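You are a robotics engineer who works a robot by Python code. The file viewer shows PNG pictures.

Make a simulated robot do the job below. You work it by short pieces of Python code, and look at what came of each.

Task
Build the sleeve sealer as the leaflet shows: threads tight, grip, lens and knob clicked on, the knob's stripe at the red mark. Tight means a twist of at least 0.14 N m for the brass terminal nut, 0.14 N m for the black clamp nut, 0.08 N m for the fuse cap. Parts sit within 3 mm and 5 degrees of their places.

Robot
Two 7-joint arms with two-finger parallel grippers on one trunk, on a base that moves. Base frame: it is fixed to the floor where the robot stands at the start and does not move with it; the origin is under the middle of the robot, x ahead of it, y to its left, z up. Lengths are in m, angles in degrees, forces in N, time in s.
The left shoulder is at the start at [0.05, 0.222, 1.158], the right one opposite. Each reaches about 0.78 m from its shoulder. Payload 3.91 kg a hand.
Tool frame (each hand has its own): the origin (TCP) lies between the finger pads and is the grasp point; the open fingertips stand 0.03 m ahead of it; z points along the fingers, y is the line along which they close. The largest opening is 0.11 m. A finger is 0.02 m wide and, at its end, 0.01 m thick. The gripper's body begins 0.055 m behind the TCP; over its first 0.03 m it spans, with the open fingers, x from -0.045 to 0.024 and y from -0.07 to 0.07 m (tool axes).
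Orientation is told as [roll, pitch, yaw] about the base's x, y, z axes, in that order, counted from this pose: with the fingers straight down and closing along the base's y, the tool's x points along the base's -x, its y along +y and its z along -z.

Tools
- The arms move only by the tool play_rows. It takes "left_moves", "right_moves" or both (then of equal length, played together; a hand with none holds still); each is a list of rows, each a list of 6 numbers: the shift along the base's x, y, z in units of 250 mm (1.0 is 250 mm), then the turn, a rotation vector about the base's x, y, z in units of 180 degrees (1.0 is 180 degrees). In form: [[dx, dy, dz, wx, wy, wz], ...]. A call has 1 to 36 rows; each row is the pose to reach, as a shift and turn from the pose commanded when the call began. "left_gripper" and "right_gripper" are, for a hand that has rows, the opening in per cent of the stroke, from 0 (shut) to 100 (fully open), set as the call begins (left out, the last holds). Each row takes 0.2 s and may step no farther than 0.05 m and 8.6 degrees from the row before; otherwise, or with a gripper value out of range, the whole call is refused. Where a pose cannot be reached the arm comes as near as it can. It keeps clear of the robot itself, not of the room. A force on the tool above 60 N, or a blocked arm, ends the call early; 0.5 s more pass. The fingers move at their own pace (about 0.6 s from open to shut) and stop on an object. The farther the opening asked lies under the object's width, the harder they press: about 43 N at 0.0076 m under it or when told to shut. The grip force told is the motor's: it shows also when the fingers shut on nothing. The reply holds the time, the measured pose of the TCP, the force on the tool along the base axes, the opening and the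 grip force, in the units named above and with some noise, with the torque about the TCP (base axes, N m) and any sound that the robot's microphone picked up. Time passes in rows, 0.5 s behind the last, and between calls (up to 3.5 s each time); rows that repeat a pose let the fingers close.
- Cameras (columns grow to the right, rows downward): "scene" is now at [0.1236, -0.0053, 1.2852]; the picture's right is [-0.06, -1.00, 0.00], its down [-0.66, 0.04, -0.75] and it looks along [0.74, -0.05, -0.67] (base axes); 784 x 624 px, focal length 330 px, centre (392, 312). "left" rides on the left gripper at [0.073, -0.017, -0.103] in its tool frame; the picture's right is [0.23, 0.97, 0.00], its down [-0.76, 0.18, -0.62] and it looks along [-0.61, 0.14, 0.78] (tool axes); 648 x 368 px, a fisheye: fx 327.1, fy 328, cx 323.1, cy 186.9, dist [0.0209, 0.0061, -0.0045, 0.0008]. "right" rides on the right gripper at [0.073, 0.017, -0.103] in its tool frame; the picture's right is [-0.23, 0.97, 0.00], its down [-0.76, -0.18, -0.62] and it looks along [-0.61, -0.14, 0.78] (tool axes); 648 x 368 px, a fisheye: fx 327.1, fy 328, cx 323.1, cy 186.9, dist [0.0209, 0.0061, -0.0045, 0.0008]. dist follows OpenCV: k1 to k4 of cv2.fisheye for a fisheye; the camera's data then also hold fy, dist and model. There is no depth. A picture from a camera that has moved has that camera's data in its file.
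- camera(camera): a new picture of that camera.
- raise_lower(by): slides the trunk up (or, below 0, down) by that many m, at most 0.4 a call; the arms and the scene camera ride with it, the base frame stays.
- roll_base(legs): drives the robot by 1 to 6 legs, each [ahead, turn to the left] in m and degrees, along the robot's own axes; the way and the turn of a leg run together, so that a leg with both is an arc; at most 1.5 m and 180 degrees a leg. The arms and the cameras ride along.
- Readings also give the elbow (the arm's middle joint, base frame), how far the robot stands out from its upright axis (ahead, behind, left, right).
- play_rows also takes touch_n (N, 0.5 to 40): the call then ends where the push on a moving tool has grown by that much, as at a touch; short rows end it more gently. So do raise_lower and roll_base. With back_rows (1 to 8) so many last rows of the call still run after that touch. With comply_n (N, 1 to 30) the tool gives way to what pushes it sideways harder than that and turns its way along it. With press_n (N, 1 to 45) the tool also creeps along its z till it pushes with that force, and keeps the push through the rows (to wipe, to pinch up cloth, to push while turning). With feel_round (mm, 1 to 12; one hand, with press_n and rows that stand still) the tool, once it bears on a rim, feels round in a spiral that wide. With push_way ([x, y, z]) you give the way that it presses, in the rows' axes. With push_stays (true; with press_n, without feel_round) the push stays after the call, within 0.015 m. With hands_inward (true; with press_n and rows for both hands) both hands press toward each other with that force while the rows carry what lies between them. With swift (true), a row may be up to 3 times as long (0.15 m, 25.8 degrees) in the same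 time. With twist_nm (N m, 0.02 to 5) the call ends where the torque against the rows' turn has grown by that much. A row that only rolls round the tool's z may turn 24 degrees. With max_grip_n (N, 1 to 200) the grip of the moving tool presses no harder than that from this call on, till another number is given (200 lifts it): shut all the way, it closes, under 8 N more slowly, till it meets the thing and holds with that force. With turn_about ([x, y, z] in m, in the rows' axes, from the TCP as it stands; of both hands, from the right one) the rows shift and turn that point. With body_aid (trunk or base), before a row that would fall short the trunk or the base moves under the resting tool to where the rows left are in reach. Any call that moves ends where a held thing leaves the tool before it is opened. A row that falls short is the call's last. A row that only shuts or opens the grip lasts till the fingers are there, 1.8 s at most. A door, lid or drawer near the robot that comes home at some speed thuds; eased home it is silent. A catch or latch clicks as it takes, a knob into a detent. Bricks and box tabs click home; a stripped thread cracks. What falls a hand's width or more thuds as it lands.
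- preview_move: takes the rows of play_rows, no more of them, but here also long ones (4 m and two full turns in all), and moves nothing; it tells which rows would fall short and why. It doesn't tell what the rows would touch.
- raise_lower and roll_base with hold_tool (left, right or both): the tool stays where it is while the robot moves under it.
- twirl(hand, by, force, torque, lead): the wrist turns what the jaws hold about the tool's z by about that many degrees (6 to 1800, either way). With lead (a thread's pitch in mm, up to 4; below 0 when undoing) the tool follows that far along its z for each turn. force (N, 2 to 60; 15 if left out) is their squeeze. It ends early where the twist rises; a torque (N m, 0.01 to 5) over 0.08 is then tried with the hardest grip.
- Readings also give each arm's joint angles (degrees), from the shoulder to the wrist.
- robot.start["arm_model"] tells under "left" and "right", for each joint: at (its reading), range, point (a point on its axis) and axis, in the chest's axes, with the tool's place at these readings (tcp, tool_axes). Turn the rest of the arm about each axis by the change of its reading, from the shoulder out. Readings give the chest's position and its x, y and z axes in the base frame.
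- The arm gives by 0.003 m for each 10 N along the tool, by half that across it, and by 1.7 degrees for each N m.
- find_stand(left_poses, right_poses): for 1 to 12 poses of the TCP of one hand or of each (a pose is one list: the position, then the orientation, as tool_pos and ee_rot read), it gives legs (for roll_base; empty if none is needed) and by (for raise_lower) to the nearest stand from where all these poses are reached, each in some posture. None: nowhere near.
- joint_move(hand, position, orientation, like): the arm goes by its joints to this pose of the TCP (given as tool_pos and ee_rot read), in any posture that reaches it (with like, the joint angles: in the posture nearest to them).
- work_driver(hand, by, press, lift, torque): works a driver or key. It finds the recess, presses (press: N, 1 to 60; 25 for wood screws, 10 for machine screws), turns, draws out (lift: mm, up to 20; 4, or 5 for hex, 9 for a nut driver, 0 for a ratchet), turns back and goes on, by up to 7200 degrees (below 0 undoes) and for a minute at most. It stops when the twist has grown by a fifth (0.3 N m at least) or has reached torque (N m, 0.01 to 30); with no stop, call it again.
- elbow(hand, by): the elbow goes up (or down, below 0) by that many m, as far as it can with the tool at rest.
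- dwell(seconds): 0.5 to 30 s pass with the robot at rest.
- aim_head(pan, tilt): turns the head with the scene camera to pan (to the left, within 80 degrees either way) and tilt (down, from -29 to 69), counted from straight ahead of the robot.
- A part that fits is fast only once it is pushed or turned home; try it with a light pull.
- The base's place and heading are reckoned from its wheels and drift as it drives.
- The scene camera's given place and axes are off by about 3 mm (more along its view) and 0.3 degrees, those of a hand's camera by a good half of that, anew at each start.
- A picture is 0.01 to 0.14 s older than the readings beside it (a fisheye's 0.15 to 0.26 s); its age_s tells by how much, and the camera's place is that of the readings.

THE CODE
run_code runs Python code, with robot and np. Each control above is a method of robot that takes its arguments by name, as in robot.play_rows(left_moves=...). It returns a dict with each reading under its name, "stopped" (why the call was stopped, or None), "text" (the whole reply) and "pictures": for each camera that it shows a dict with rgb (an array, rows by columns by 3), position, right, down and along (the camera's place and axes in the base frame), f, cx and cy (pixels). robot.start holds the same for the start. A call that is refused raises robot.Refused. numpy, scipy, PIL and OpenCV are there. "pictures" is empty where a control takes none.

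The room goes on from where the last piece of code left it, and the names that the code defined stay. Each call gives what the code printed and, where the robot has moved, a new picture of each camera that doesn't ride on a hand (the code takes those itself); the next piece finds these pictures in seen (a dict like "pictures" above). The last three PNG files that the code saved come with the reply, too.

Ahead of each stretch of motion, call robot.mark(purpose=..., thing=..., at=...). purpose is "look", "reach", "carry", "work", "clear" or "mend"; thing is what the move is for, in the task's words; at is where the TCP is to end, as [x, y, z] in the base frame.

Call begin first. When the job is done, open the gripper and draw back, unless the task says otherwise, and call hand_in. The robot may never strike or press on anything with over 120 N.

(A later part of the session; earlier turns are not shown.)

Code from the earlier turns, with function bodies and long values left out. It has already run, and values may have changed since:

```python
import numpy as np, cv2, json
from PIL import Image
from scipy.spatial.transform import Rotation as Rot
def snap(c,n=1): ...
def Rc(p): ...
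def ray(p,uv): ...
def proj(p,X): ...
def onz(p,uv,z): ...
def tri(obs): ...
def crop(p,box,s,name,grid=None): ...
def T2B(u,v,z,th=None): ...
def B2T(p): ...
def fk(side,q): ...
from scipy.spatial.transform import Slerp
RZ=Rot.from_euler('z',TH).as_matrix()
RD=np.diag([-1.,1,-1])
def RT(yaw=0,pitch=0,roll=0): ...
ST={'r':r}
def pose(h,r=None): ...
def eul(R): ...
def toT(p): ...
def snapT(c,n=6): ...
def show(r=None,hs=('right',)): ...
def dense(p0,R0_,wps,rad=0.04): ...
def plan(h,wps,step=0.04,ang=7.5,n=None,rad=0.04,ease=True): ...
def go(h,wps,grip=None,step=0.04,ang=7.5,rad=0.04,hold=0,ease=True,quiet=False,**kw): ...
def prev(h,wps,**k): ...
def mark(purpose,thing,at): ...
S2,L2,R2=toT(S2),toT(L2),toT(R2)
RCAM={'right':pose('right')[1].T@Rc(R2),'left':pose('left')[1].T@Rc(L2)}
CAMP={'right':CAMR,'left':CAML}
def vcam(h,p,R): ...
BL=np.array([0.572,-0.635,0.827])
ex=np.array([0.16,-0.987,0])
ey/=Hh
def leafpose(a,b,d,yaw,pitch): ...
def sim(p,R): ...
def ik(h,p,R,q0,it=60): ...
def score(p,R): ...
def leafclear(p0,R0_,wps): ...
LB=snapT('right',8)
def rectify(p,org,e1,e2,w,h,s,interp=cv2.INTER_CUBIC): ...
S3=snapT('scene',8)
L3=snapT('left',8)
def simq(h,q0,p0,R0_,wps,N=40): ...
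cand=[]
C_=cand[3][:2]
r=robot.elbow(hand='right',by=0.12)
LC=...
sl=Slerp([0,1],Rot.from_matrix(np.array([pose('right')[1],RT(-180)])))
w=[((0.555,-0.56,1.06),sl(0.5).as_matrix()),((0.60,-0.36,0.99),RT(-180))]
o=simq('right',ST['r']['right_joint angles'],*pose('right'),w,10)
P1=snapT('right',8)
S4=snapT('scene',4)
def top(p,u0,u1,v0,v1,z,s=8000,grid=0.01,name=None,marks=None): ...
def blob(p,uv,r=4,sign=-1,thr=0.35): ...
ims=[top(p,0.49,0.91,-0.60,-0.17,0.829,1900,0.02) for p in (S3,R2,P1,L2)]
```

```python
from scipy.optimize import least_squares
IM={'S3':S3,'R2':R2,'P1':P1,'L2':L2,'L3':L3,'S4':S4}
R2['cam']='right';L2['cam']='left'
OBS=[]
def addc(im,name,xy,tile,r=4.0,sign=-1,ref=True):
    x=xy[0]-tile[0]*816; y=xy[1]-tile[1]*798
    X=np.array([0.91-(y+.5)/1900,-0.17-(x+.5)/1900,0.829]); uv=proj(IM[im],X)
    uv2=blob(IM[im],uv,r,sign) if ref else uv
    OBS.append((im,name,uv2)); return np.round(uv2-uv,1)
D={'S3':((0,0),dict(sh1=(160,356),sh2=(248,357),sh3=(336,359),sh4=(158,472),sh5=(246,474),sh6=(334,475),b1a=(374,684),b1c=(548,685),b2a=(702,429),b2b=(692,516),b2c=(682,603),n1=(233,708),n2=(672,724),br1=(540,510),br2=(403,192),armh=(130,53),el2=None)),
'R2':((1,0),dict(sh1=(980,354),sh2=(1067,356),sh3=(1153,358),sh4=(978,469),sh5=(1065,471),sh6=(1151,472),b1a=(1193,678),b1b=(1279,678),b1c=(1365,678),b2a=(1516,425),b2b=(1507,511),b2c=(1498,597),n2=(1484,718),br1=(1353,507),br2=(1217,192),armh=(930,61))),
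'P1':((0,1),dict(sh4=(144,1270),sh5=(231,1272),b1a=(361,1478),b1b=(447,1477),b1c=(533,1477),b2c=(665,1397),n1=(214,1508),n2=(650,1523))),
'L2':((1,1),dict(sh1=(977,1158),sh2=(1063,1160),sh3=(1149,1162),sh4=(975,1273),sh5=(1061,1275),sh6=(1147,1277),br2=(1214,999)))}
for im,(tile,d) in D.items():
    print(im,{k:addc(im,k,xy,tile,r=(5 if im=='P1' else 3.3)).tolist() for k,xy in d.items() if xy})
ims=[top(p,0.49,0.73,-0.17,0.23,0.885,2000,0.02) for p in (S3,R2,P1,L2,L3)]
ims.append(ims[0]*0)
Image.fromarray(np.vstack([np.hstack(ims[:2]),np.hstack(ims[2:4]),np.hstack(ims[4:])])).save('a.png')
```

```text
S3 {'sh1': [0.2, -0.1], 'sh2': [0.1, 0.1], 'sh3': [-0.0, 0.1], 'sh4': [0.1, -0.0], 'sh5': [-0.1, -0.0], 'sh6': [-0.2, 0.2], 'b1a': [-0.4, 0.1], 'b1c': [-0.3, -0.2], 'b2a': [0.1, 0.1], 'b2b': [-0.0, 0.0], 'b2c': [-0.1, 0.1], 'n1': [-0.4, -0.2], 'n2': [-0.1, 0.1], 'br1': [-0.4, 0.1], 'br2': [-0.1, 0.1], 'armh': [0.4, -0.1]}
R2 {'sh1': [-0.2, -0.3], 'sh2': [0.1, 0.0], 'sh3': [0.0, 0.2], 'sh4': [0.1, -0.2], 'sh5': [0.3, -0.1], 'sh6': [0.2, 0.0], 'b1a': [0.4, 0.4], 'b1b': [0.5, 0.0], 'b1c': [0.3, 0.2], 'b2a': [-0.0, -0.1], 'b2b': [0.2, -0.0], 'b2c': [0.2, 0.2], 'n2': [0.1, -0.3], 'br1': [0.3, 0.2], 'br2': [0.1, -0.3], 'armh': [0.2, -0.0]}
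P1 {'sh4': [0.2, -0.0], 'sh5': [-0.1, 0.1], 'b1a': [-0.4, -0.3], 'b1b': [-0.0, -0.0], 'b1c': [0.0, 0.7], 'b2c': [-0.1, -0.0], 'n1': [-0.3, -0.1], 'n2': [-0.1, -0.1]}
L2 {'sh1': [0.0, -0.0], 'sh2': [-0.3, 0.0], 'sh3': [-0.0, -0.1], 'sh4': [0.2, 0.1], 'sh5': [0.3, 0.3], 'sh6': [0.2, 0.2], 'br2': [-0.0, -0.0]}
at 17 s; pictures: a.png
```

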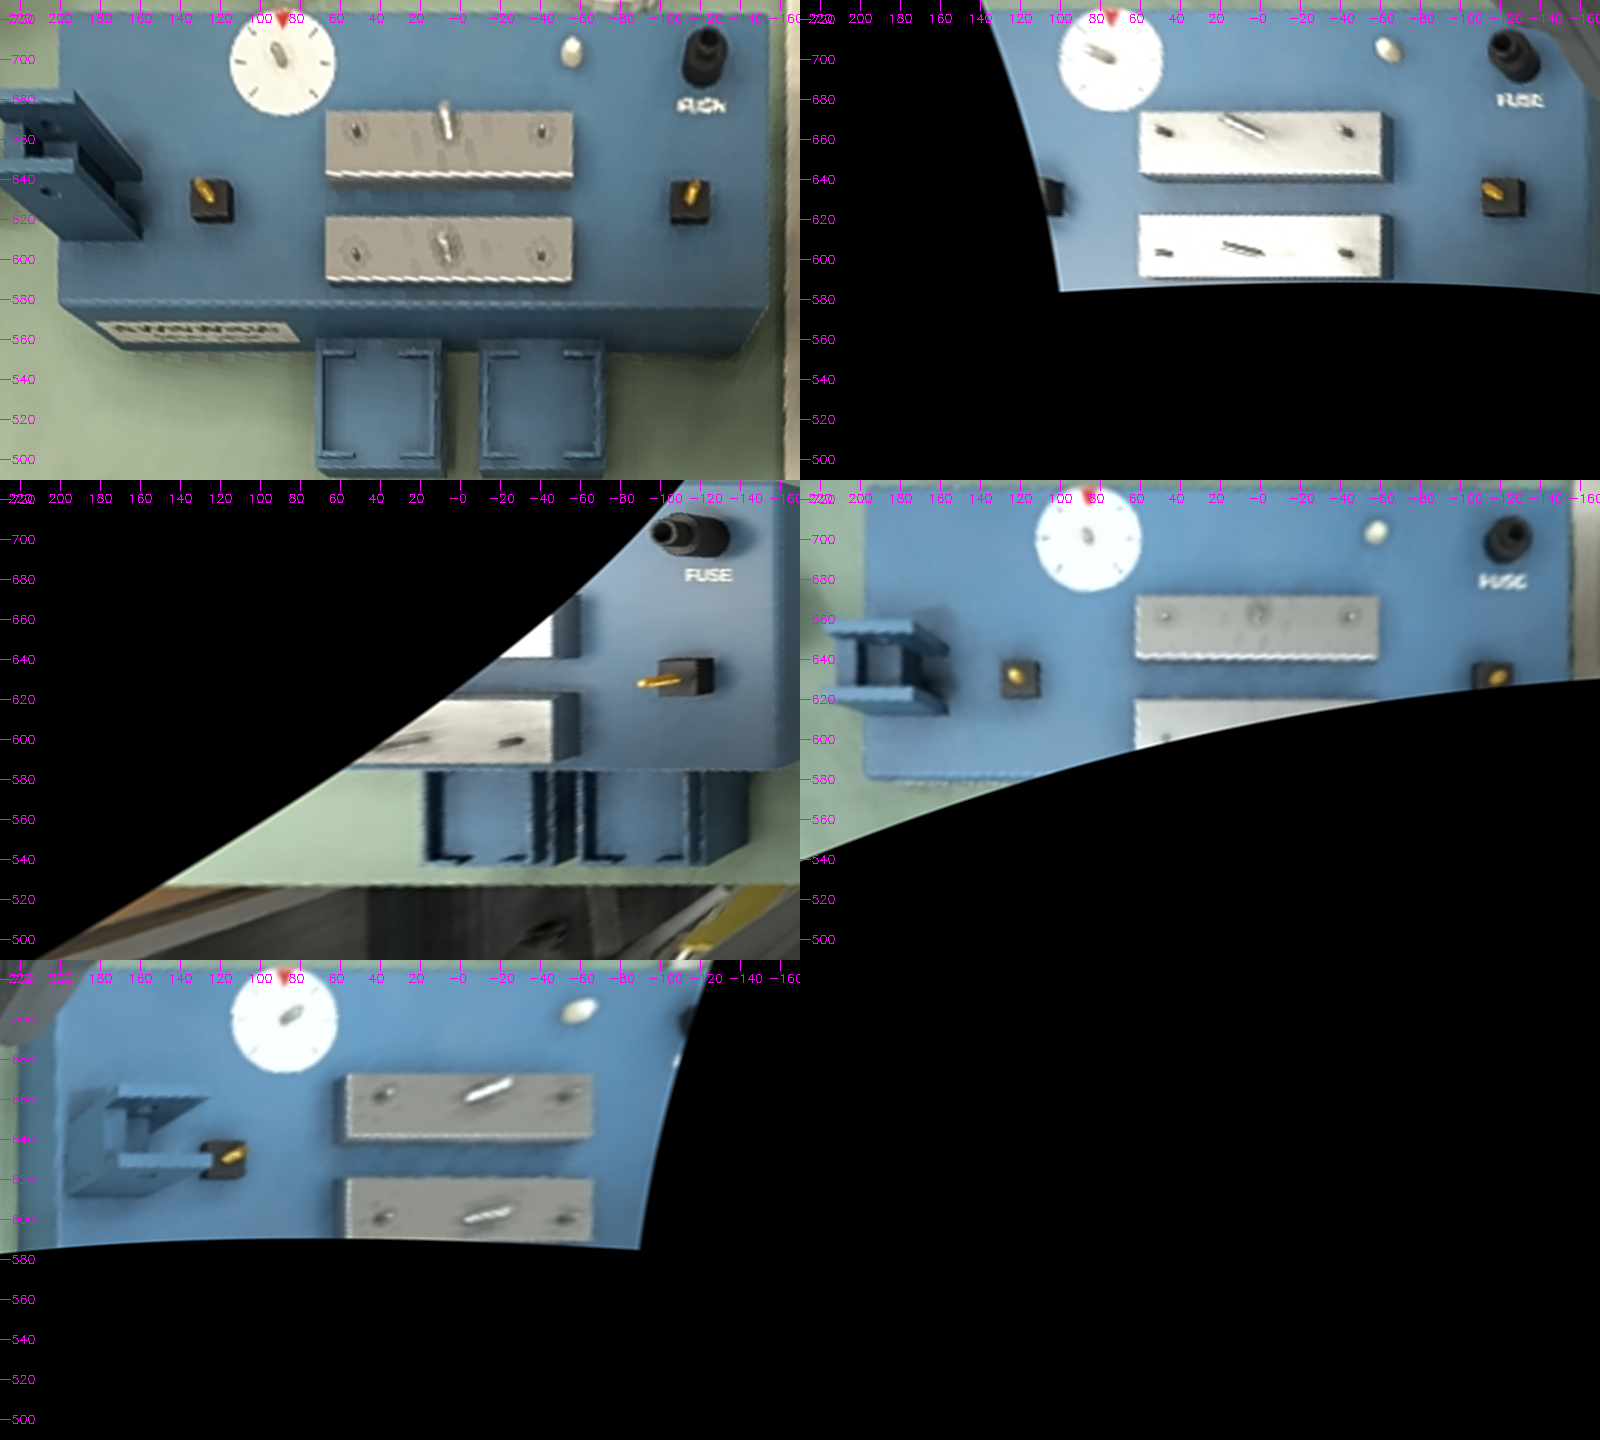

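```python
def addd(im,name,xy,tile):
    x=xy[0]-tile[0]*800; y=xy[1]-tile[1]*480
    X=np.array([0.73-(y+.5)/2000,0.23-(x+.5)/2000,0.885]); OBS.append((im,name,proj(IM[im],X)))
D={'S3':((0,0),dict(rBfl=(326,177),rBfr=(573,177),rBbl=(326,112),rBbr=(573,112),rFfl=(326,281),rFfr=(573,281),rFbl=(326,216),rFbr=(573,216),dial=(283,62.5),fusetxt=(702,106),fusehole=(709,38),red=(283,19),deckfl=(60,304),deckfr=(768,304),postRtop=(694,184),postLtop=(201,183))),
'R2':((1,0),dict(rBfl=(1139,176),rBfr=(1381,176),rBbl=(1139,111),rBbr=(1381,111),rFbl=(1139,213),rFbr=(1381,213),dial=(1110,59),fusetxt=(1520,100),fusehole=(1501,42),red=(1111,16),postRtop=(1486,187))),
'P1':((0,1),dict(rBfr=(553,657),rFbr=(553,699),rFfr=(553,764),fusetxt=(708,575),fusehole=(662,532),deckfr=(776,769),postRtop=(641,684))),
'L2':((1,1),dict(rBfl=(1135,660),rBfr=(1379,660),rBbl=(1135,596),rBbr=(1379,596),rFbl=(1135,699),dial=(1088.5,538.5),fusetxt=(1503,581),fusehole=(1516,533),red=(1088,496),deckfl=(863,779),postLtop=(1015,674))),
'L3':((0,2),dict(rBfl=(346,1138),rBfr=(593,1138),rBbl=(346,1074),rBbr=(593,1074),rFbl=(346,1178),rFbr=(593,1178),dial=(284.5,1020),red=(285,977),postLtop=(241,1152)))}
for im,(tile,d) in D.items():
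    for k,xy in d.items(): addd(im,k,xy,tile)
CAL={c:np.zeros(6) for c in ('scene','left','right')}
def corr(p,x=None,y=None):
    "apply mount correction (camera axes: shift m, turn rad)"
    x=CAL[p['cam']] if x is None else x
    if y is not None: x=x+y
    q=dict(p); M=Rc(p); q['position']=p['position']+M@x[:3]; M=M@Rot.from_rotvec(x[3:]).as_matrix()
    q.update(right=M[:,0],down=M[:,1],along=M[:,2]); return q
def BA(sp=0.0004,sa=0.05,verbose=True,extra=None):
    from collections import Counter
    cnt=Counter(n for _,n,_ in OBS); names=[n for n in cnt if cnt[n]>=2]; ob=[o for o in OBS if cnt[o[1]]>=2]
    ims=sorted(set(o[0] for o in ob)); cams=['scene','left','right']
    X0=np.array([tri([(corr(IM[i]),uv) for i,n,uv in ob if n==nm])[0] for nm in names])
    idx={i:np.array([names.index(n) for j,n,_ in ob if j==i]) for i in ims}; uvs={i:np.array([uv for j,n,uv in ob if j==i]) for i in ims}
    nI=len(ims)
    def un(x): return x[:18].reshape(3,6),x[18:18+6*nI].reshape(nI,6),x[18+6*nI:].reshape(-1,3)
    def f(x):
        c,y,X=un(x); r=[]
        for k,i in enumerate(ims):
            q=corr(IM[i],c[cams.index(IM[i]['cam'])],y[k]); r.append(((proj(q,X[idx[i]])-uvs[i])/0.3).ravel())
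        r.append((c/np.array([[.003]*3+[.0052]*3,[.002]*3+[.0035]*3,[.002]*3+[.0035]*3])).ravel())
        r.append((y/np.array([sp]*3+[np.radians(sa)]*3)).ravel())
        if extra: r.append(extra(c,dict(zip(names,X))))
        return np.concatenate(r)
    x0=np.r_[np.concatenate([CAL[c] for c in cams]),np.zeros(6*nI),X0.ravel()]
    s=least_squares(f,x0,x_scale=0.001,loss='soft_l1',f_scale=2)
    c,y,X=un(s.x); cov=np.linalg.inv(s.jac.T@s.jac); sd=np.sqrt(np.diag(cov))
    for k,cn in enumerate(cams):
        CAL[cn]=c[k].copy()
        if verbose: print(cn,(c[k,:3]*1000).round(2),np.degrees(c[k,3:]).round(2),'sd',(sd[6*k:6*k+3]*1000).round(1),np.degrees(sd[6*k+3:6*k+6]).round(2))
    for k,i in enumerate(ims):
        q=corr(IM[i],c[cams.index(IM[i]['cam'])],y[k]); e=proj(q,X[idx[i]])-uvs[i]; IM[i]['dy']=y[k].copy()
        if verbose: print(i,'rms',e.std().round(2),'max',np.abs(e).max().round(2),names[idx[i][np.abs(e).max(1).argmax()]],(y[k,:3]*1000).round(2),np.degrees(y[k,3:]).round(2))
    return dict(zip(names,X))
PT=BA()
for k,v in PT.items(): print(k,(v*1000).round(1))
```

```text
scene [ 4.43 -3.91  5.52] [-0.1  -0.3  -0.07] sd [1.2 1.4 1.4] [0.14 0.11 0.11]
left [-0.36  1.    1.29] [-0.03 -0.03 -0.09] sd [1.3 1.4 1.4] [0.14 0.11 0.09]
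right [ 2.08  0.32 -1.34] [0.06 0.25 0.08] sd [0.5 1.1 1.2] [0.11 0.09 0.09]
L2 rms 0.15 max 0.48 deckfl [-0.05  0.09 -0.11] [-0.   -0.02 -0.03]
L3 rms 0.15 max 0.4 postLtop [ 0.03 -0.05  0.16] [-0.    0.02  0.02]
P1 rms 0.14 max 0.46 rBfr [ 0.01 -0.03  0.15] [ 0.    0.02 -0.02]
R2 rms 0.14 max 0.66 rBfr [ 0.06  0.05 -0.2 ] [-0.   -0.01  0.03]
S3 rms 0.1 max 0.26 deckfl [ 0.06 -0.06  0.07] [-0.   -0.01 -0.  ]
sh1 [ 720.9 -252.8  834.3]
sh2 [ 720.1 -297.8  834.6]
sh3 [ 719.2 -342.6  834.5]
sh4 [ 661.3 -251.7  834.2]
sh5 [ 660.3 -296.5  834.3]
sh6 [ 659.7 -341.4  834.3]
b1a [ 553.2 -363.8  832.4]
b1c [ 553.1 -453.5  832.8]
b2a [ 684.3 -531.6  833.2]
b2b [ 640.  -527.1  832.7]
b2c [ 595.4 -522.8  832.4]
n1 [ 539.7 -288.8  836.8]
n2 [ 531.7 -513.   836.4]
br1 [ 641.3 -445.5  835.9]
br2 [ 803.1 -374.8  836.5]
armh [ 855.7 -228.7  853.4]
b1b [ 553.  -409.   831.4]
rBfl [640.7  61.3 890.4]
rBfr [640.9 -59.4 890.6]
rBbl [672.4  61.3 890.5]
rBbr [672.3 -59.4 890.9]
rFfr [589.7 -59.8 890.9]
rFbl [621.6  61.2 890.4]
rFbr [621.4 -59.6 891. ]
dial [703.2  85.5 882.1]
fusetxt [ 681.9 -123.8  882. ]
fusehole [ 700.9 -123.6  899.8]
red [724.9  85.4 882.1]
deckfl [582.7 198.4 880.6]
deckfr [ 583.2 -157.5  881.3]
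postRtop [ 630.8 -116.9  901.5]
postLtop [632.  118.5 898.9]
at 17 s; pictures: none, as the robot has not moved
```

```python
def C(p): return corr(p,None,p.get('dy'))
def lab(p):
    if 'f32' not in p: p['f32']=p['rgb'].astype(np.float32)
    return p['f32']
def cyl_sil(c,r,z0,z1,cam,n=24,topfull=False,bottom=True):
    d=cam[:2]-np.array(c[:2]); a0=np.arctan2(d[1],d[0]); al=np.arccos(min(0.999,r/np.linalg.norm(d))) if np.linalg.norm(d)>r else 0.
    P=[];T=[]
    a=a0+(np.linspace(al,2*np.pi-al,n) if not topfull else np.linspace(0,2*np.pi,2*n,endpoint=False))
    P.append(np.c_[c[0]+r*np.cos(a),c[1]+r*np.sin(a),np.full(len(a),z1)]);T.append(np.c_[-np.sin(a),np.cos(a),0*a])
    if bottom:
        a=a0+np.linspace(-al,al,n); P.append(np.c_[c[0]+r*np.cos(a),c[1]+r*np.sin(a),np.full(n,z0)]);T.append(np.c_[-np.sin(a),np.cos(a),0*a])
    for s in (-1,1):
        z=np.linspace(z0,z1,6)[1:-1]; P.append(np.c_[np.full(4,c[0]+r*np.cos(a0+s*al)),np.full(4,c[1]+r*np.sin(a0+s*al)),z]);T.append(np.tile([0,0,1.],(4,1)))
    return np.vstack(P),np.vstack(T)
def circ(c,r,n=32,a0=0,a1=360):
    a=np.radians(np.linspace(a0,a1,n,endpoint=False)); return np.c_[c[0]+r*np.cos(a),c[1]+r*np.sin(a),np.full(n,c[2])],np.c_[-np.sin(a),np.cos(a),0*a]
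def seg(a,b,n=20,m=0.06):
    a=np.array(a,float);b=np.array(b,float);t=np.linspace(m,1-m,n)[:,None]; return a+t*(b-a),np.tile((b-a)/np.linalg.norm(b-a),(n,1))
def cat(L): return np.vstack([l[0] for l in L]),np.vstack([l[1] for l in L])
def rect(c,L,W,th,z,n=(24,6),sides='fblr'):
    "L along v, W along u, th deg"
    t=np.radians(th); eu=np.array([np.cos(t),np.sin(t),0]); ev=np.array([-np.sin(t),np.cos(t),0]); o=np.array([c[0],c[1],z]); out=[]
    if 'f' in sides: out.append(seg(o-eu*W/2-ev*L/2,o-eu*W/2+ev*L/2,n[0]))
    if 'b' in sides: out.append(seg(o+eu*W/2-ev*L/2,o+eu*W/2+ev*L/2,n[0]))
    if 'l' in sides: out.append(seg(o+ev*L/2-eu*W/2,o+ev*L/2+eu*W/2,n[1],0.15))
    if 'r' in sides: out.append(seg(o-ev*L/2-eu*W/2,o-ev*L/2+eu*W/2,n[1],0.15))
    return cat(out)
def fingermask(p,pad=3):
    m=np.ones(p['rgb'].shape[:2],np.uint8)
    if p.get('cam')=='right' and 'open' in p:
        t,R=p['tool']; q=C(p)
        for s in (-1,1):
            for z0,z1,th,hw in ((0.031,0.0,0.011,0.011),(0.0,-0.06,0.02,0.013)):
                pts=np.array([[x,s*(p['open']/2+y),z] for x in (-hw,hw) for y in (0,th) for z in (z0,z1)])
                cv2.fillConvexPoly(m,cv2.convexHull(proj(q,t+pts@R.T).round().astype(np.int32)),0)
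        cv2.fillPoly(m,[np.array([(80,368),(82,320),(100,258),(190,252),(330,224),(470,205),(560,190),(578,215),(582,270),(625,368)])],0)
        m=cv2.erode(m,np.ones((pad,pad),np.uint8))
    return m
def efit(model,x0,imgs,free=None,rng_=(3,2,1.5),thr=6,prior=None,draw=None,zoom=10,chan=None):
    x=np.array(x0,float); free=list(range(len(x))) if free is None else free
    qs=[C(p) for p in imgs]; ms=[fingermask(p) for p in imgs]
    for R_ in rng_:
        data=[]
        for p,q,m in zip(imgs,qs,ms):
            P,T=model(x,q['position']); uv=proj(q,P); t=proj(q,P+T*1e-4)-uv; t/=np.maximum(np.linalg.norm(t,axis=1,keepdims=True),1e-9); nn=np.c_[-t[:,1],t[:,0]]
            s=np.arange(-R_-0.5,R_+0.51,0.125); G=uv[:,None]+s[None,:,None]*nn[:,None]
            src=lab(p) if chan is None else chan(lab(p)).astype(np.float32)
            V=np.mean([cv2.remap(src,(G[...,0]+k*t[:,None,0]).astype(np.float32),(G[...,1]+k*t[:,None,1]).astype(np.float32),cv2.INTER_CUBIC) for k in (-.7,0,.7)],0)
            if V.ndim==2: V=V[...,None]
            g=np.linalg.norm(V[:,8:]-V[:,:-8],axis=2)/np.sqrt(V.shape[2]); sc=s[4:-4]
            j=g.argmax(1); ii=uv.round().astype(int); H,W=m.shape
            ok=(j>0)&(j<len(sc)-1)&(g.max(1)>thr)&(ii[:,0]>2)&(ii[:,0]<W-3)&(ii[:,1]>2)&(ii[:,1]<H-3)
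            ok&=m[ii[:,1].clip(0,H-1),ii[:,0].clip(0,W-1)]>0
            data.append((ok,uv+sc[j][:,None]*nn,nn))
        def f(y):
            xx=x.copy();xx[free]=y; r=[]
            for q,(ok,e,nn) in zip(qs,data): r.append(((proj(q,model(xx,q['position'])[0])-e)*nn).sum(1)[ok]/0.3)
            if prior is not None: r.append(((xx-np.array(x0))/np.array(prior))[free])
            return np.concatenate(r)
        s=least_squares(f,x[free],loss='cauchy',x_scale='jac'); x[free]=s.x
    info=(len(s.fun),round(float(np.median(np.abs(s.fun))*0.3),2))
    if draw is not None:
        for p,q,(ok,e,nn) in zip(imgs,qs,data):
            uv=proj(q,model(x,q['position'])[0]); draw.append(overlay(p,uv,zoom=zoom,pts2=e[ok]))
    return x,info
def overlay(p,uv,zoom=10,pts2=None,pad=6,size=390):
    c=(uv.min(0)+uv.max(0))/2; h=(uv.max(0)-uv.min(0)).max()/2+pad; z=size/(2*h)
    M=np.array([[z,0,size/2-z*c[0]],[0,z,size/2-z*c[1]]]); im=cv2.warpAffine(p['rgb'],M,(size,size),flags=cv2.INTER_CUBIC)
    for a in uv: cv2.circle(im,tuple((z*(a-c)+size/2).round().astype(int).tolist()),1,(0,255,0),-1)
    if pts2 is not None:
        for a in pts2: cv2.circle(im,tuple((z*(a-c)+size/2).round().astype(int).tolist()),0,(255,0,255),-1)
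    return im
def sheet(ims,name,cols=4):
    ims=list(ims)
    while len(ims)%cols and len(ims)>cols: ims.append(ims[0]*0)
    Image.fromarray(np.vstack([np.hstack(ims[i:i+cols]) for i in range(0,len(ims),cols)])).save(name)
ZM=0.829
cylm=lambda x,cam: cyl_sil(x[:2],x[2],x[3],x[4],cam)
dr=[]; RP={}
for nm,x0,imgs in [('knob',[0.559,-0.2165,0.0135,ZM,0.846],[S3,P1]),('lens',[0.604,-0.2255,0.009,ZM,0.841],[S3,P1,R2]),('n1',[0.5397,-0.2888,0.011,ZM,0.838],[S3,P1]),('n2',[0.5317,-0.513,0.011,ZM,0.838],[S3,P1,R2]),('cap',[0.797,-0.2265,0.01,ZM,0.85],[S3,R2,L2]),('grip',[0.812,-0.450,0.014,ZM,0.857],[S3,R2,L2])]:
    x,info=efit(cylm,x0,imgs,draw=dr,prior=[.01,.01,.01,.003,.01]); RP[nm]=x; print(nm,(x*1000).round(1),info)
sheet(dr,'a.png')
```

```text
knob [ 560.5 -217.8   13.6  825.1  841. ] (109, 0.12)
lens [ 604.  -226.9    8.4  825.   837.2] (172, 0.14)
n1 [ 539.7 -288.8   10.7  828.4  836.6] (117, 0.13)
n2 [ 531.9 -513.2   10.7  827.6  835.8] (173, 0.12)
cap [ 799.3 -228.9   10.8  826.   848.2] (168, 0.13)
grip [ 817.8 -452.5   15.4  825.4  853.8] (170, 0.19)
at 17 s; pictures: a.png
```

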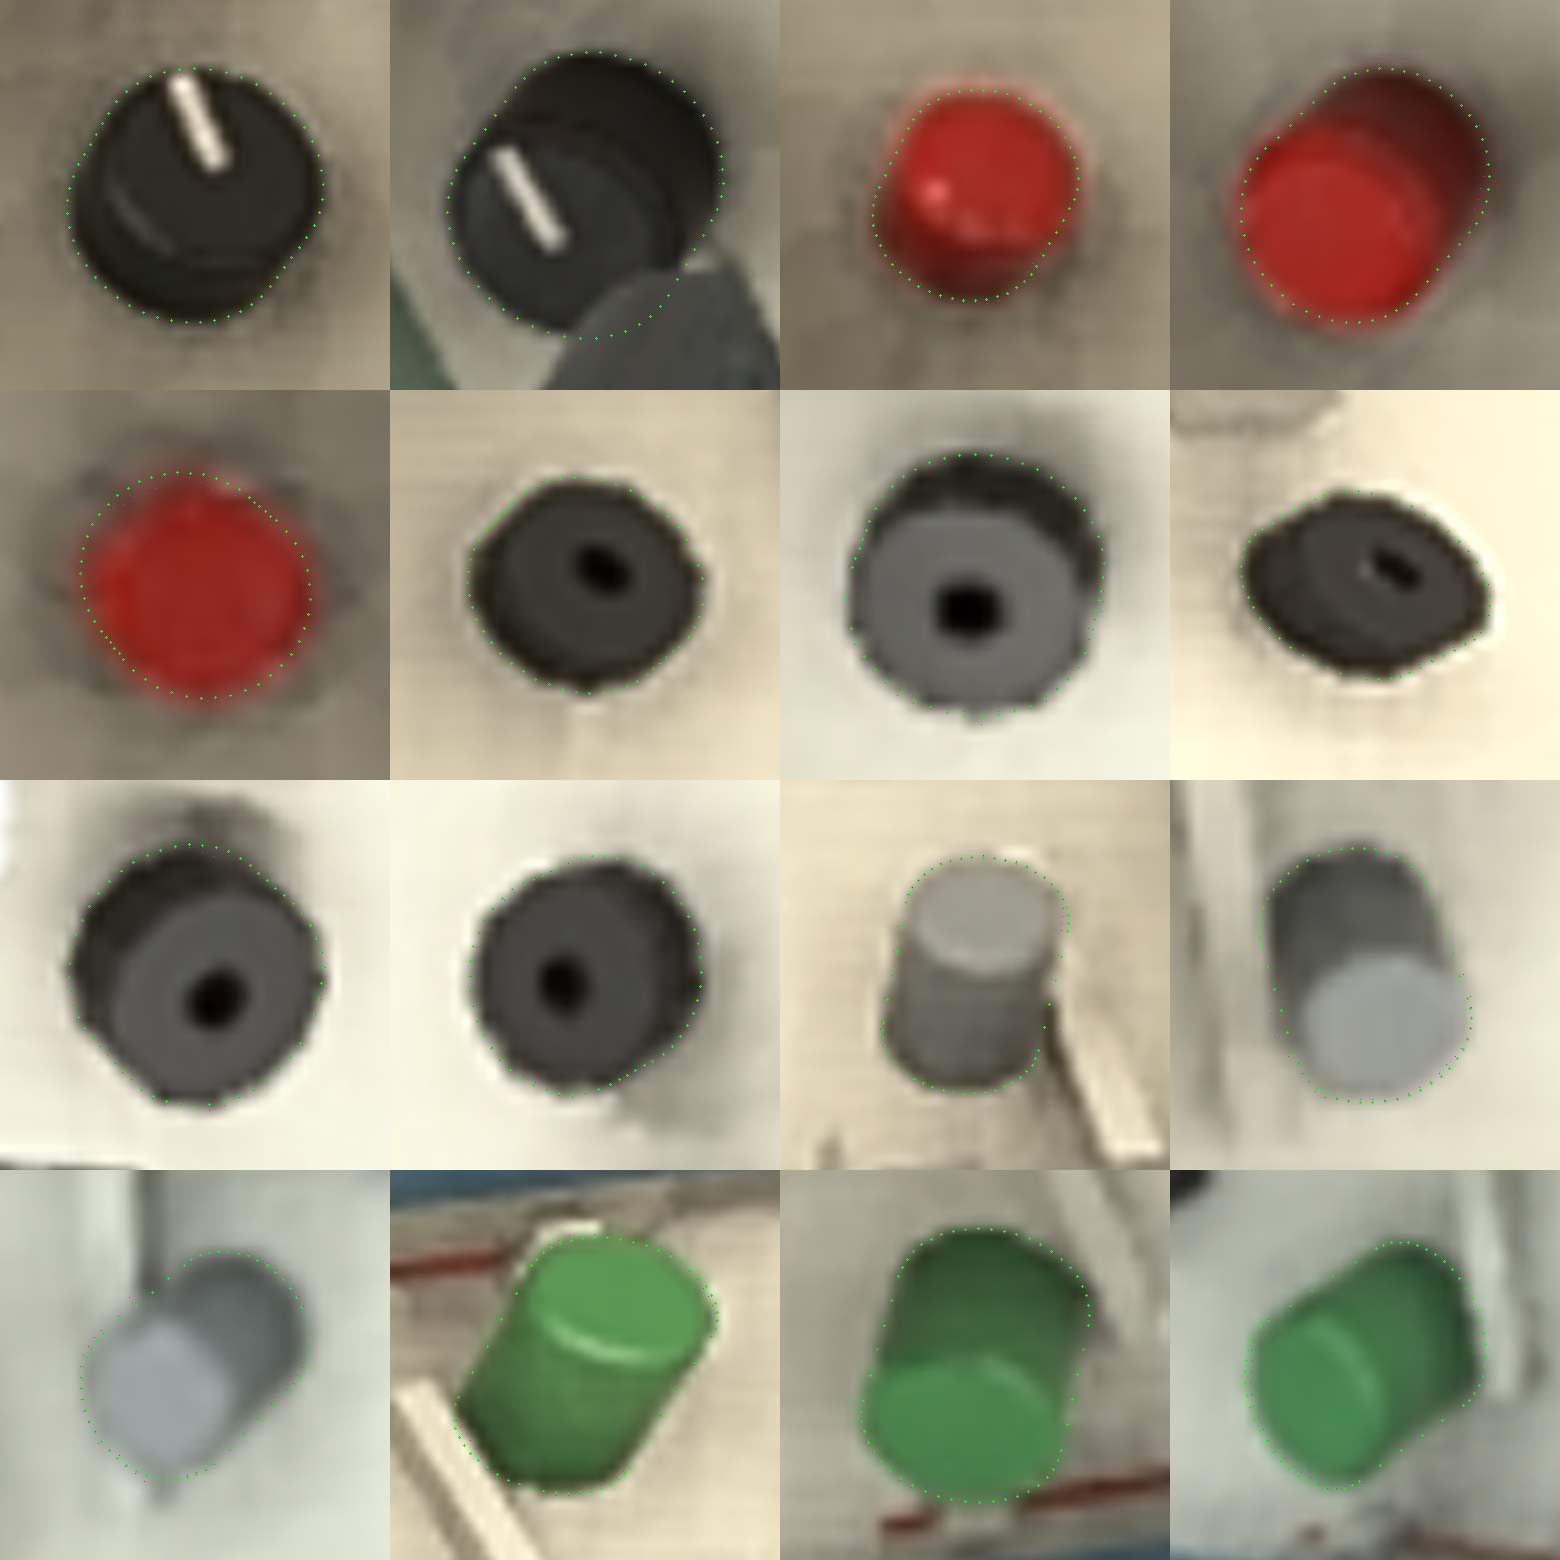

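```python
LOG=[]
def rpose(h,r=None):
    r=r or ST['r']
    return RZ.T@np.array(r[h+'_tool_pos']), RZ.T@Rot.from_euler('xyz',r[h+'_ee_rot'],degrees=True).as_matrix()@RD
for p in (R2,LB,LC,P1):
    if 'tool' not in p: p['tool']=(np.array([0.6054,-0.2931,1.0876]),RT(0,-0.1,-0.1))
    LOG.append((p['tool'][1].T@(p['position']-p['tool'][0]),p['tool'][1].T@Rc(p)))
def remount():
    CAMP['right']=np.mean([l[0] for l in LOG],0); RCAM['right']=Rot.from_matrix(np.array([l[1] for l in LOG])).mean().as_matrix()
remount(); print(CAMP['right'],[l[0].round(4) for l in LOG])
CAMP['right']=np.array([0.073,0.0168,-0.1026])
def camtool(p):
    R=Rc(p)@RCAM['right'].T; return p['position']-R@CAMP['right'],R
def pose(h,r=None):
    if h!='right' or r is not None: return rpose(h,r)
    return camtool(toT(robot.camera(camera='right')['pictures']['right']))
def snapT(c,n=6):
    p=toT(snap(c,n)); p['cam']=c
    if c=='right':
        p['tool']=camtool(p); p['open']=ST['r']['right_opening']
        t,R=rpose('right'); LOG.append((R.T@(p['position']-t),R.T@Rc(p)))
    return p
def show(r=None,hs=('right',)):
    r=r or ST['r']
    for h in hs:
        p,R=pose(h); p2,R2_=rpose(h,r)
        print('t',r['t'],'T',(p*1000).round(1),'ypr',eul(R).round(2),'rd',((p2-p)*1000).round(1),'F',(RZ.T@np.array(r[h+'_force'])).round(1),'M',(RZ.T@np.array(r[h+'_wrist_torque'])).round(3),'open',r[h+'_opening'],'grip',r[h+'_grasp_force'],'q',np.round(r[h+'_joint angles']).astype(int).tolist())
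    if r['stopped']: print('STOPPED:',r['stopped'])
    keys=set(k for k in robot.start.keys())
    for l in r['text'].split('\n'):
        if l.split(':')[0] not in keys and 'joints allow' not in l: print('  >',l)
R2['open']=0.11; P1['open']=0.11; R2['tool']=camtool(R2); P1['tool']=camtool(P1)
show()
mark('reach','knob',(0.5605,-0.2178,0.860))
go('right',[((0.5605,-0.2178,0.93),RT(-180)),((0.5605,-0.2178,0.90),RT(-180))],grip=0.05)
P2=snapT('right',8); IM['P2']=P2
crop(P2,(0,0,648,260),2.5,'a.png',20)
```

```text
[ 0.07276245  0.01613718 -0.10252686] [array([ 0.0738,  0.0167, -0.102 ]), array([ 0.0721,  0.0167, -0.1017]), array([ 0.0739,  0.0164, -0.1037]), array([ 0.0712,  0.0148, -0.1027])]
t 17.2 T [ 599.5 -357.9  989.5] ypr [-1.7991e+02 -4.0000e-02 -1.2000e-01] rd [ 1.7 -1.9  0. ] F [ 0.1 -1.  -0.2] M [-0.01   0.002  0.03 ] open 0.11 grip 0.0 q [-11, 112, 6, 132, -77, 71, 43]
t 18.8 T [ 561.  -221.5  898.4] ypr [-1.7984e+02 -1.2000e-01 -2.0000e-02] rd [-0.3  1.   1.2] F [ 0.6 -0.3 -0.2] M [-0.016 -0.027  0.03 ] open 0.05 grip 0.1 q [-57, 139, 34, 142, -99, 51, 92]
at 19 s; pictures: scene, a.png
```

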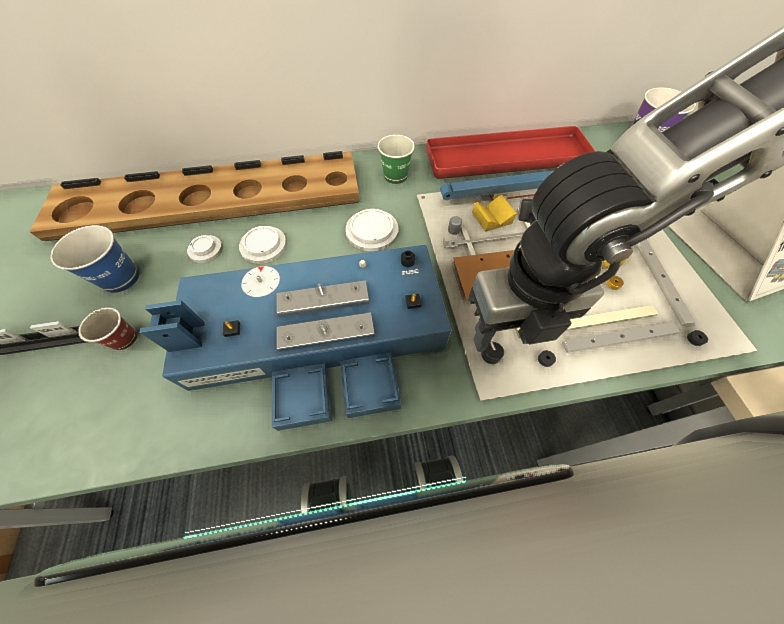

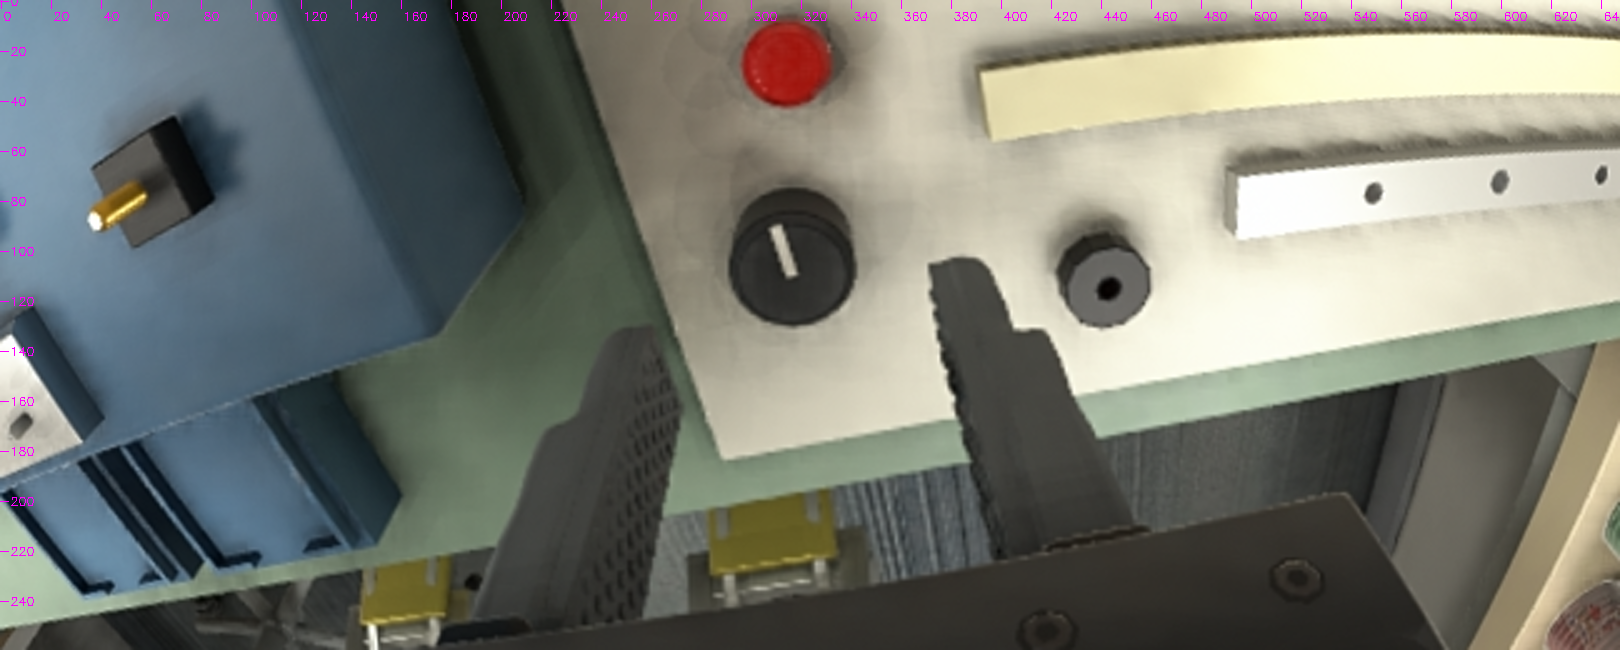

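```python
np.set_printoptions(suppress=True,linewidth=200)
show()
r=ST['r']; print(r['chest position'],r['chest axes'],r['robot x, y, heading'],r['right_joint angles'])
def fkT(r):
    x,R,_,_=fk('right',r['right_joint angles']); A=np.array(r['chest axes']).T
    return RZ.T@(A@x+np.array(r['chest position'])),RZ.T@A@R
print(fkT(r)[0]*1000,eul(fkT(r)[1]))
def addb(im,names,r=6,sign=-1):
    for n in names:
        uv=proj(C(IM[im]),PT[n]); u2=blob(IM[im],uv,r,sign); OBS.append((im,n,u2)); print(n,(u2-uv).round(1),end='; ')
addb('P2',['n1'],8); addb('P2',['b1a','b1b','b1c'],6)
OBS.append(('P2','postRtop',np.array([38.0,87.5]))); OBS.append(('P2','deckfr',np.array([175.0,133.5]))); OBS.append(('P2','rFfr',np.array([32.3,176.0])))
OBS+= [('P2','matfl',np.array([288.0,183.3])),('S3','matfl',np.array([479.5,398.7]))]
print([ (n,(proj(C(P2),PT[n])-uv).round(1)) for i,n,uv in OBS if i=='P2' and n in PT])
PT=BA(sp=0.0012,sa=0.05)
S5=snapT('scene',4); print(S3['position'],S4['position'],S5['position'],S2['position'])
def shift(a,b,box):
    x0,y0,x1,y1=box; return np.round(cv2.phaseCorrelate(a['rgb'][y0:y1,x0:x1].mean(2),b['rgb'][y0:y1,x0:x1].mean(2),cv2.createHanningWindow((x1-x0,y1-y0),cv2.CV_64F))[0],2)
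for s in (S2,S4,S5): print(shift(S3,s,(130,230,430,430)),(proj(s,PT['dial'])-proj(S3,PT['dial'])).round(2))
```

```text
t 18.8 T [ 561.  -221.5  898.4] ypr [-179.84   -0.12   -0.02] rd [-0.3  1.   1.2] F [ 0.6 -0.3 -0.2] M [-0.016 -0.027  0.03 ] open 0.05 grip 0.1 q [-57, 139, 34, 142, -99, 51, 92]
[0.2967, 0.0325, 1.1601] [[0.9764, 0.2158, 0.0001], [-0.2158, 0.9764, 0.0], [-0.0001, 0.0, 1.0]] [0.2992, 0.0299, 12.6] [-57.0, 139.1, 34.4, 141.7, -99.4, 51.2, 91.7]
[ 561.57385402 -219.54650191  899.62014698] [-179.99660702    0.1482749     0.04458574]
n1 [ 3.7 -3.1]; b1a [ 2.9 -2.4]; b1b [ 2.9 -1.6]; b1c [ 1.4 -2.1]; [('n1', array([-3.7,  3.1])), ('b1a', array([-2.9,  2.4])), ('b1b', array([-2.9,  1.6])), ('b1c', array([-1.4,  2.1])), ('postRtop', array([-4.4,  6.4])), ('deckfr', array([-5.9,  4.8])), ('rFfr', array([-0.9,  4.8]))]
scene [ 3.96 -3.44  4.52] [-0.15 -0.31 -0.05] sd [1.7 1.7 1.9] [0.14 0.11 0.12]
left [-0.01  0.95  1.32] [-0.03 -0.04 -0.06] sd [1.5 1.5 1.5] [0.15 0.12 0.11]
right [ 1.09  0.74 -0.91] [0.1  0.27 0.1 ] sd [0.8 1.2 1.3] [0.11 0.1  0.1 ]
L2 rms 0.15 max 0.47 deckfl [-0.15  0.43 -0.42] [ 0.   -0.01 -0.03]
L3 rms 0.15 max 0.38 postLtop [ 0.15 -0.09  0.93] [-0.    0.01  0.02]
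P1 rms 0.2 max 0.56 rFfr [ 1.55 -0.61 -0.05] [-0.    0.    0.01]
P2 rms 0.16 max 0.51 rFfr [-1.44  1.36  0.29] [ 0.01  0.03 -0.04]
R2 rms 0.15 max 0.67 rBfr [ 0.32 -0.33 -0.58] [ 0.   -0.01  0.03]
S3 rms 0.11 max 0.32 rFfr [ 0.54 -0.49  0.6 ] [-0.   -0.01 -0.  ]
[ 0.40142774 -0.04556613  1.2611    ] [ 0.40157929 -0.04580494  1.2621    ] [ 0.40162292 -0.04560976  1.2625    ] [ 0.40144955 -0.04546854  1.261     ]
[-0.16 -0.26] [-0.06 -0.28]
[0.06 0.5 ] [0.08 0.43]
[0.19 0.57] [0.28 0.58]
at 19 s; pictures: none, as the robot has not moved
```

```python
def toolcam(p):
    "camera in tool frame (calibrated)"
    q=dict(p); M=RCAM['right']; q.update(position=CAMP['right'].copy(),right=M[:,0],down=M[:,1],along=M[:,2]); return corr(q)
ims=[]
for p,boxes in ((P1,[(175,135,235,195),(420,80,480,140)]),(P2,[(225,120,285,180),(355,92,415,152)])):
    q=toolcam(p)
    for b,s in zip(boxes,(-1,1)):
        im=crop(p,b,12,'t.png',10)
        for x in (-0.01,0.01):
            for y in (0,0.01):
                a=proj(q,np.array([[x,s*(p['open']/2+y),z] for z in (0.03,0.01)])); a=((a-b[:2]+0.5)*12).astype(int)
                cv2.line(im,tuple(a[0].tolist()),tuple(a[1].tolist()),(0,255,0) if y==0 else (255,255,0),1)
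        ims.append(im)
sheet(ims,'a.png',2)
import os; os.remove('t.png')
```

```text
at 19 s; pictures: a.png
```

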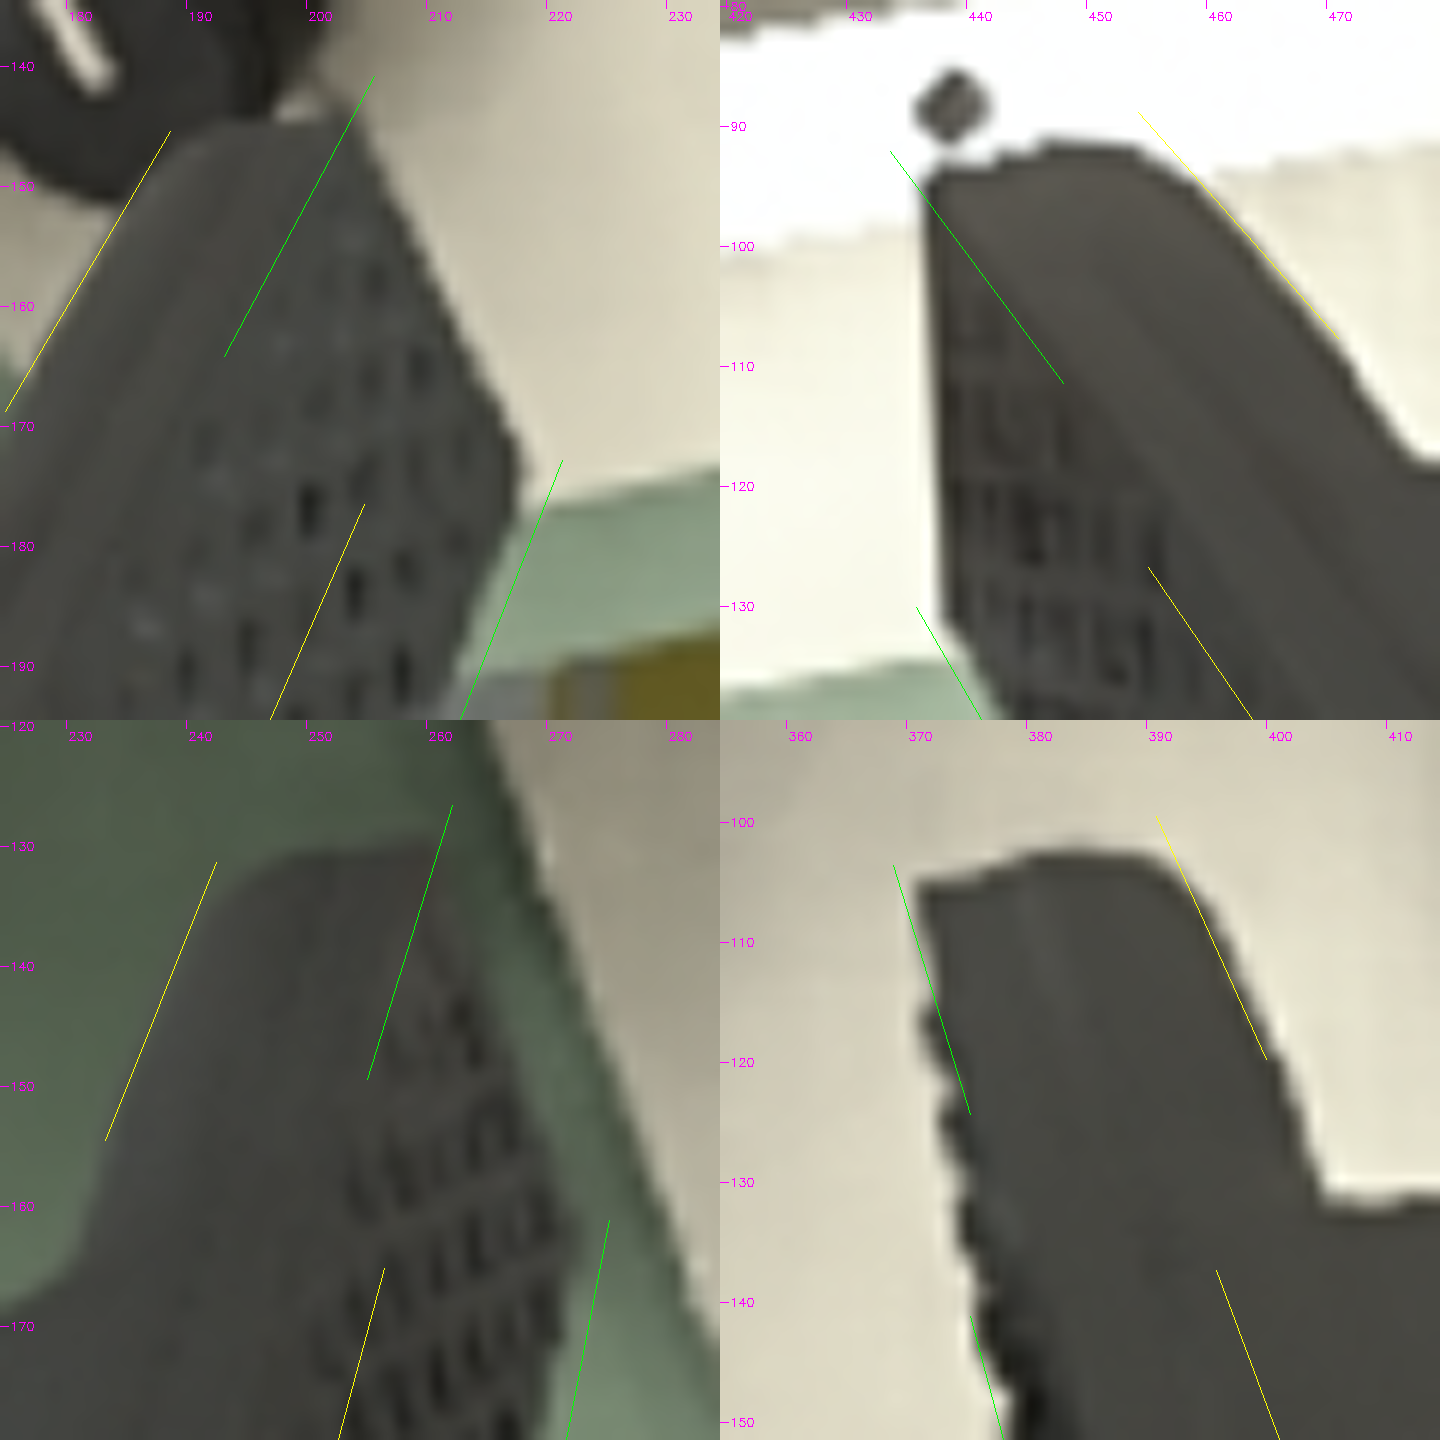

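```python
ZM=0.8255
def pose(h,r=None):
    if h!='right' or r is not None: return rpose(h,r)
    if ST.get('ref') is not None and ST['ref'][0]==ST['r']['t']: return ST['ref'][1]
    a,A=camtool(toT(robot.camera(camera='right')['pictures']['right'])); b,B=rpose('right')
    return 0.3*a+0.7*b, Rot.from_matrix(np.array([A,B])).mean([0.6,0.4]).as_matrix()
def setpose(p,t,R):
    M=R@RCAM['right']; p.update(position=t+R@CAMP['right'],right=M[:,0],down=M[:,1],along=M[:,2],tool=(t,R)); p.pop('dy',None)
def snapT(c,n=6):
    p=toT(snap(c,n)); p['cam']=c; p['t']=ST['r']['t']
    if c=='right':
        p['open']=ST['r']['right_opening']; p['raw']=camtool(p); p['read']=rpose('right'); setpose(p,*pose('right'))
    return p
def shut(g=0.0,h='right',**kw):
    r=robot.play_rows(**{h+'_moves':[[0.]*6],h+'_gripper':g/0.11*100},**kw); ST['r']=r; show(); return r
def intool(p,X): return p['tool'][1].T@(np.array(X)-p['tool'][0])
P2=snapT('right',6); IM['P2']=P2
dr=[]
kn=lambda x,cam: cat([cyl_sil(x[:2],x[2],x[3],x[4],cam)])
x,info=efit(kn,[0.5605,-0.2178,0.0137,ZM,0.8415],[P2],free=[0,1,2,4],draw=dr,rng_=(5,3,2)); print(x*1000,info,P2['tool'][0]*1000)
KN=x
top(P2,0.54,0.58,-0.238,-0.198,0.843,20000,0.005,'b.png',[(x[0],x[1],x[2])])
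sheet(dr,'a.png')
go('right',[((x[0],x[1],0.8605),RT(-180))],step=0.02)
shut()
P3=snapT('right',6); crop(P3,(220,40,420,200),5,'c.png',10)
```

```text
[ 561.42923246 -218.9340409    13.75566129  825.5         840.97402936] (56, 0.13) [ 560.79921083 -220.73846491  899.22760381]
t 20.0 T [ 562.8 -218.4  860.3] ypr [179.58   0.14   0.09] rd [-0.1 -0.3  0.3] F [0.6 0.2 0.1] M [ 0.01  -0.002 -0.01 ] open 0.05 grip 0.1 q [-66, 142, 33, 138, -109, 49, 98]
t 21.0 T [ 562.9 -218.4  860.4] ypr [179.58   0.12   0.1 ] rd [-0.  -0.3  0.2] F [ 0.4 -0.5  0.4] M [ 0.007  0.029 -0.01 ] open 0.0268 grip 43.0 q [-66, 142, 33, 138, -109, 49, 98]
  > left_mean force: [-0.11, 0.1, 0.06]
  > right_mean force: [-0.16, -0.15, -0.08]
at 21 s; pictures: scene, b.png, a.png, c.png
```

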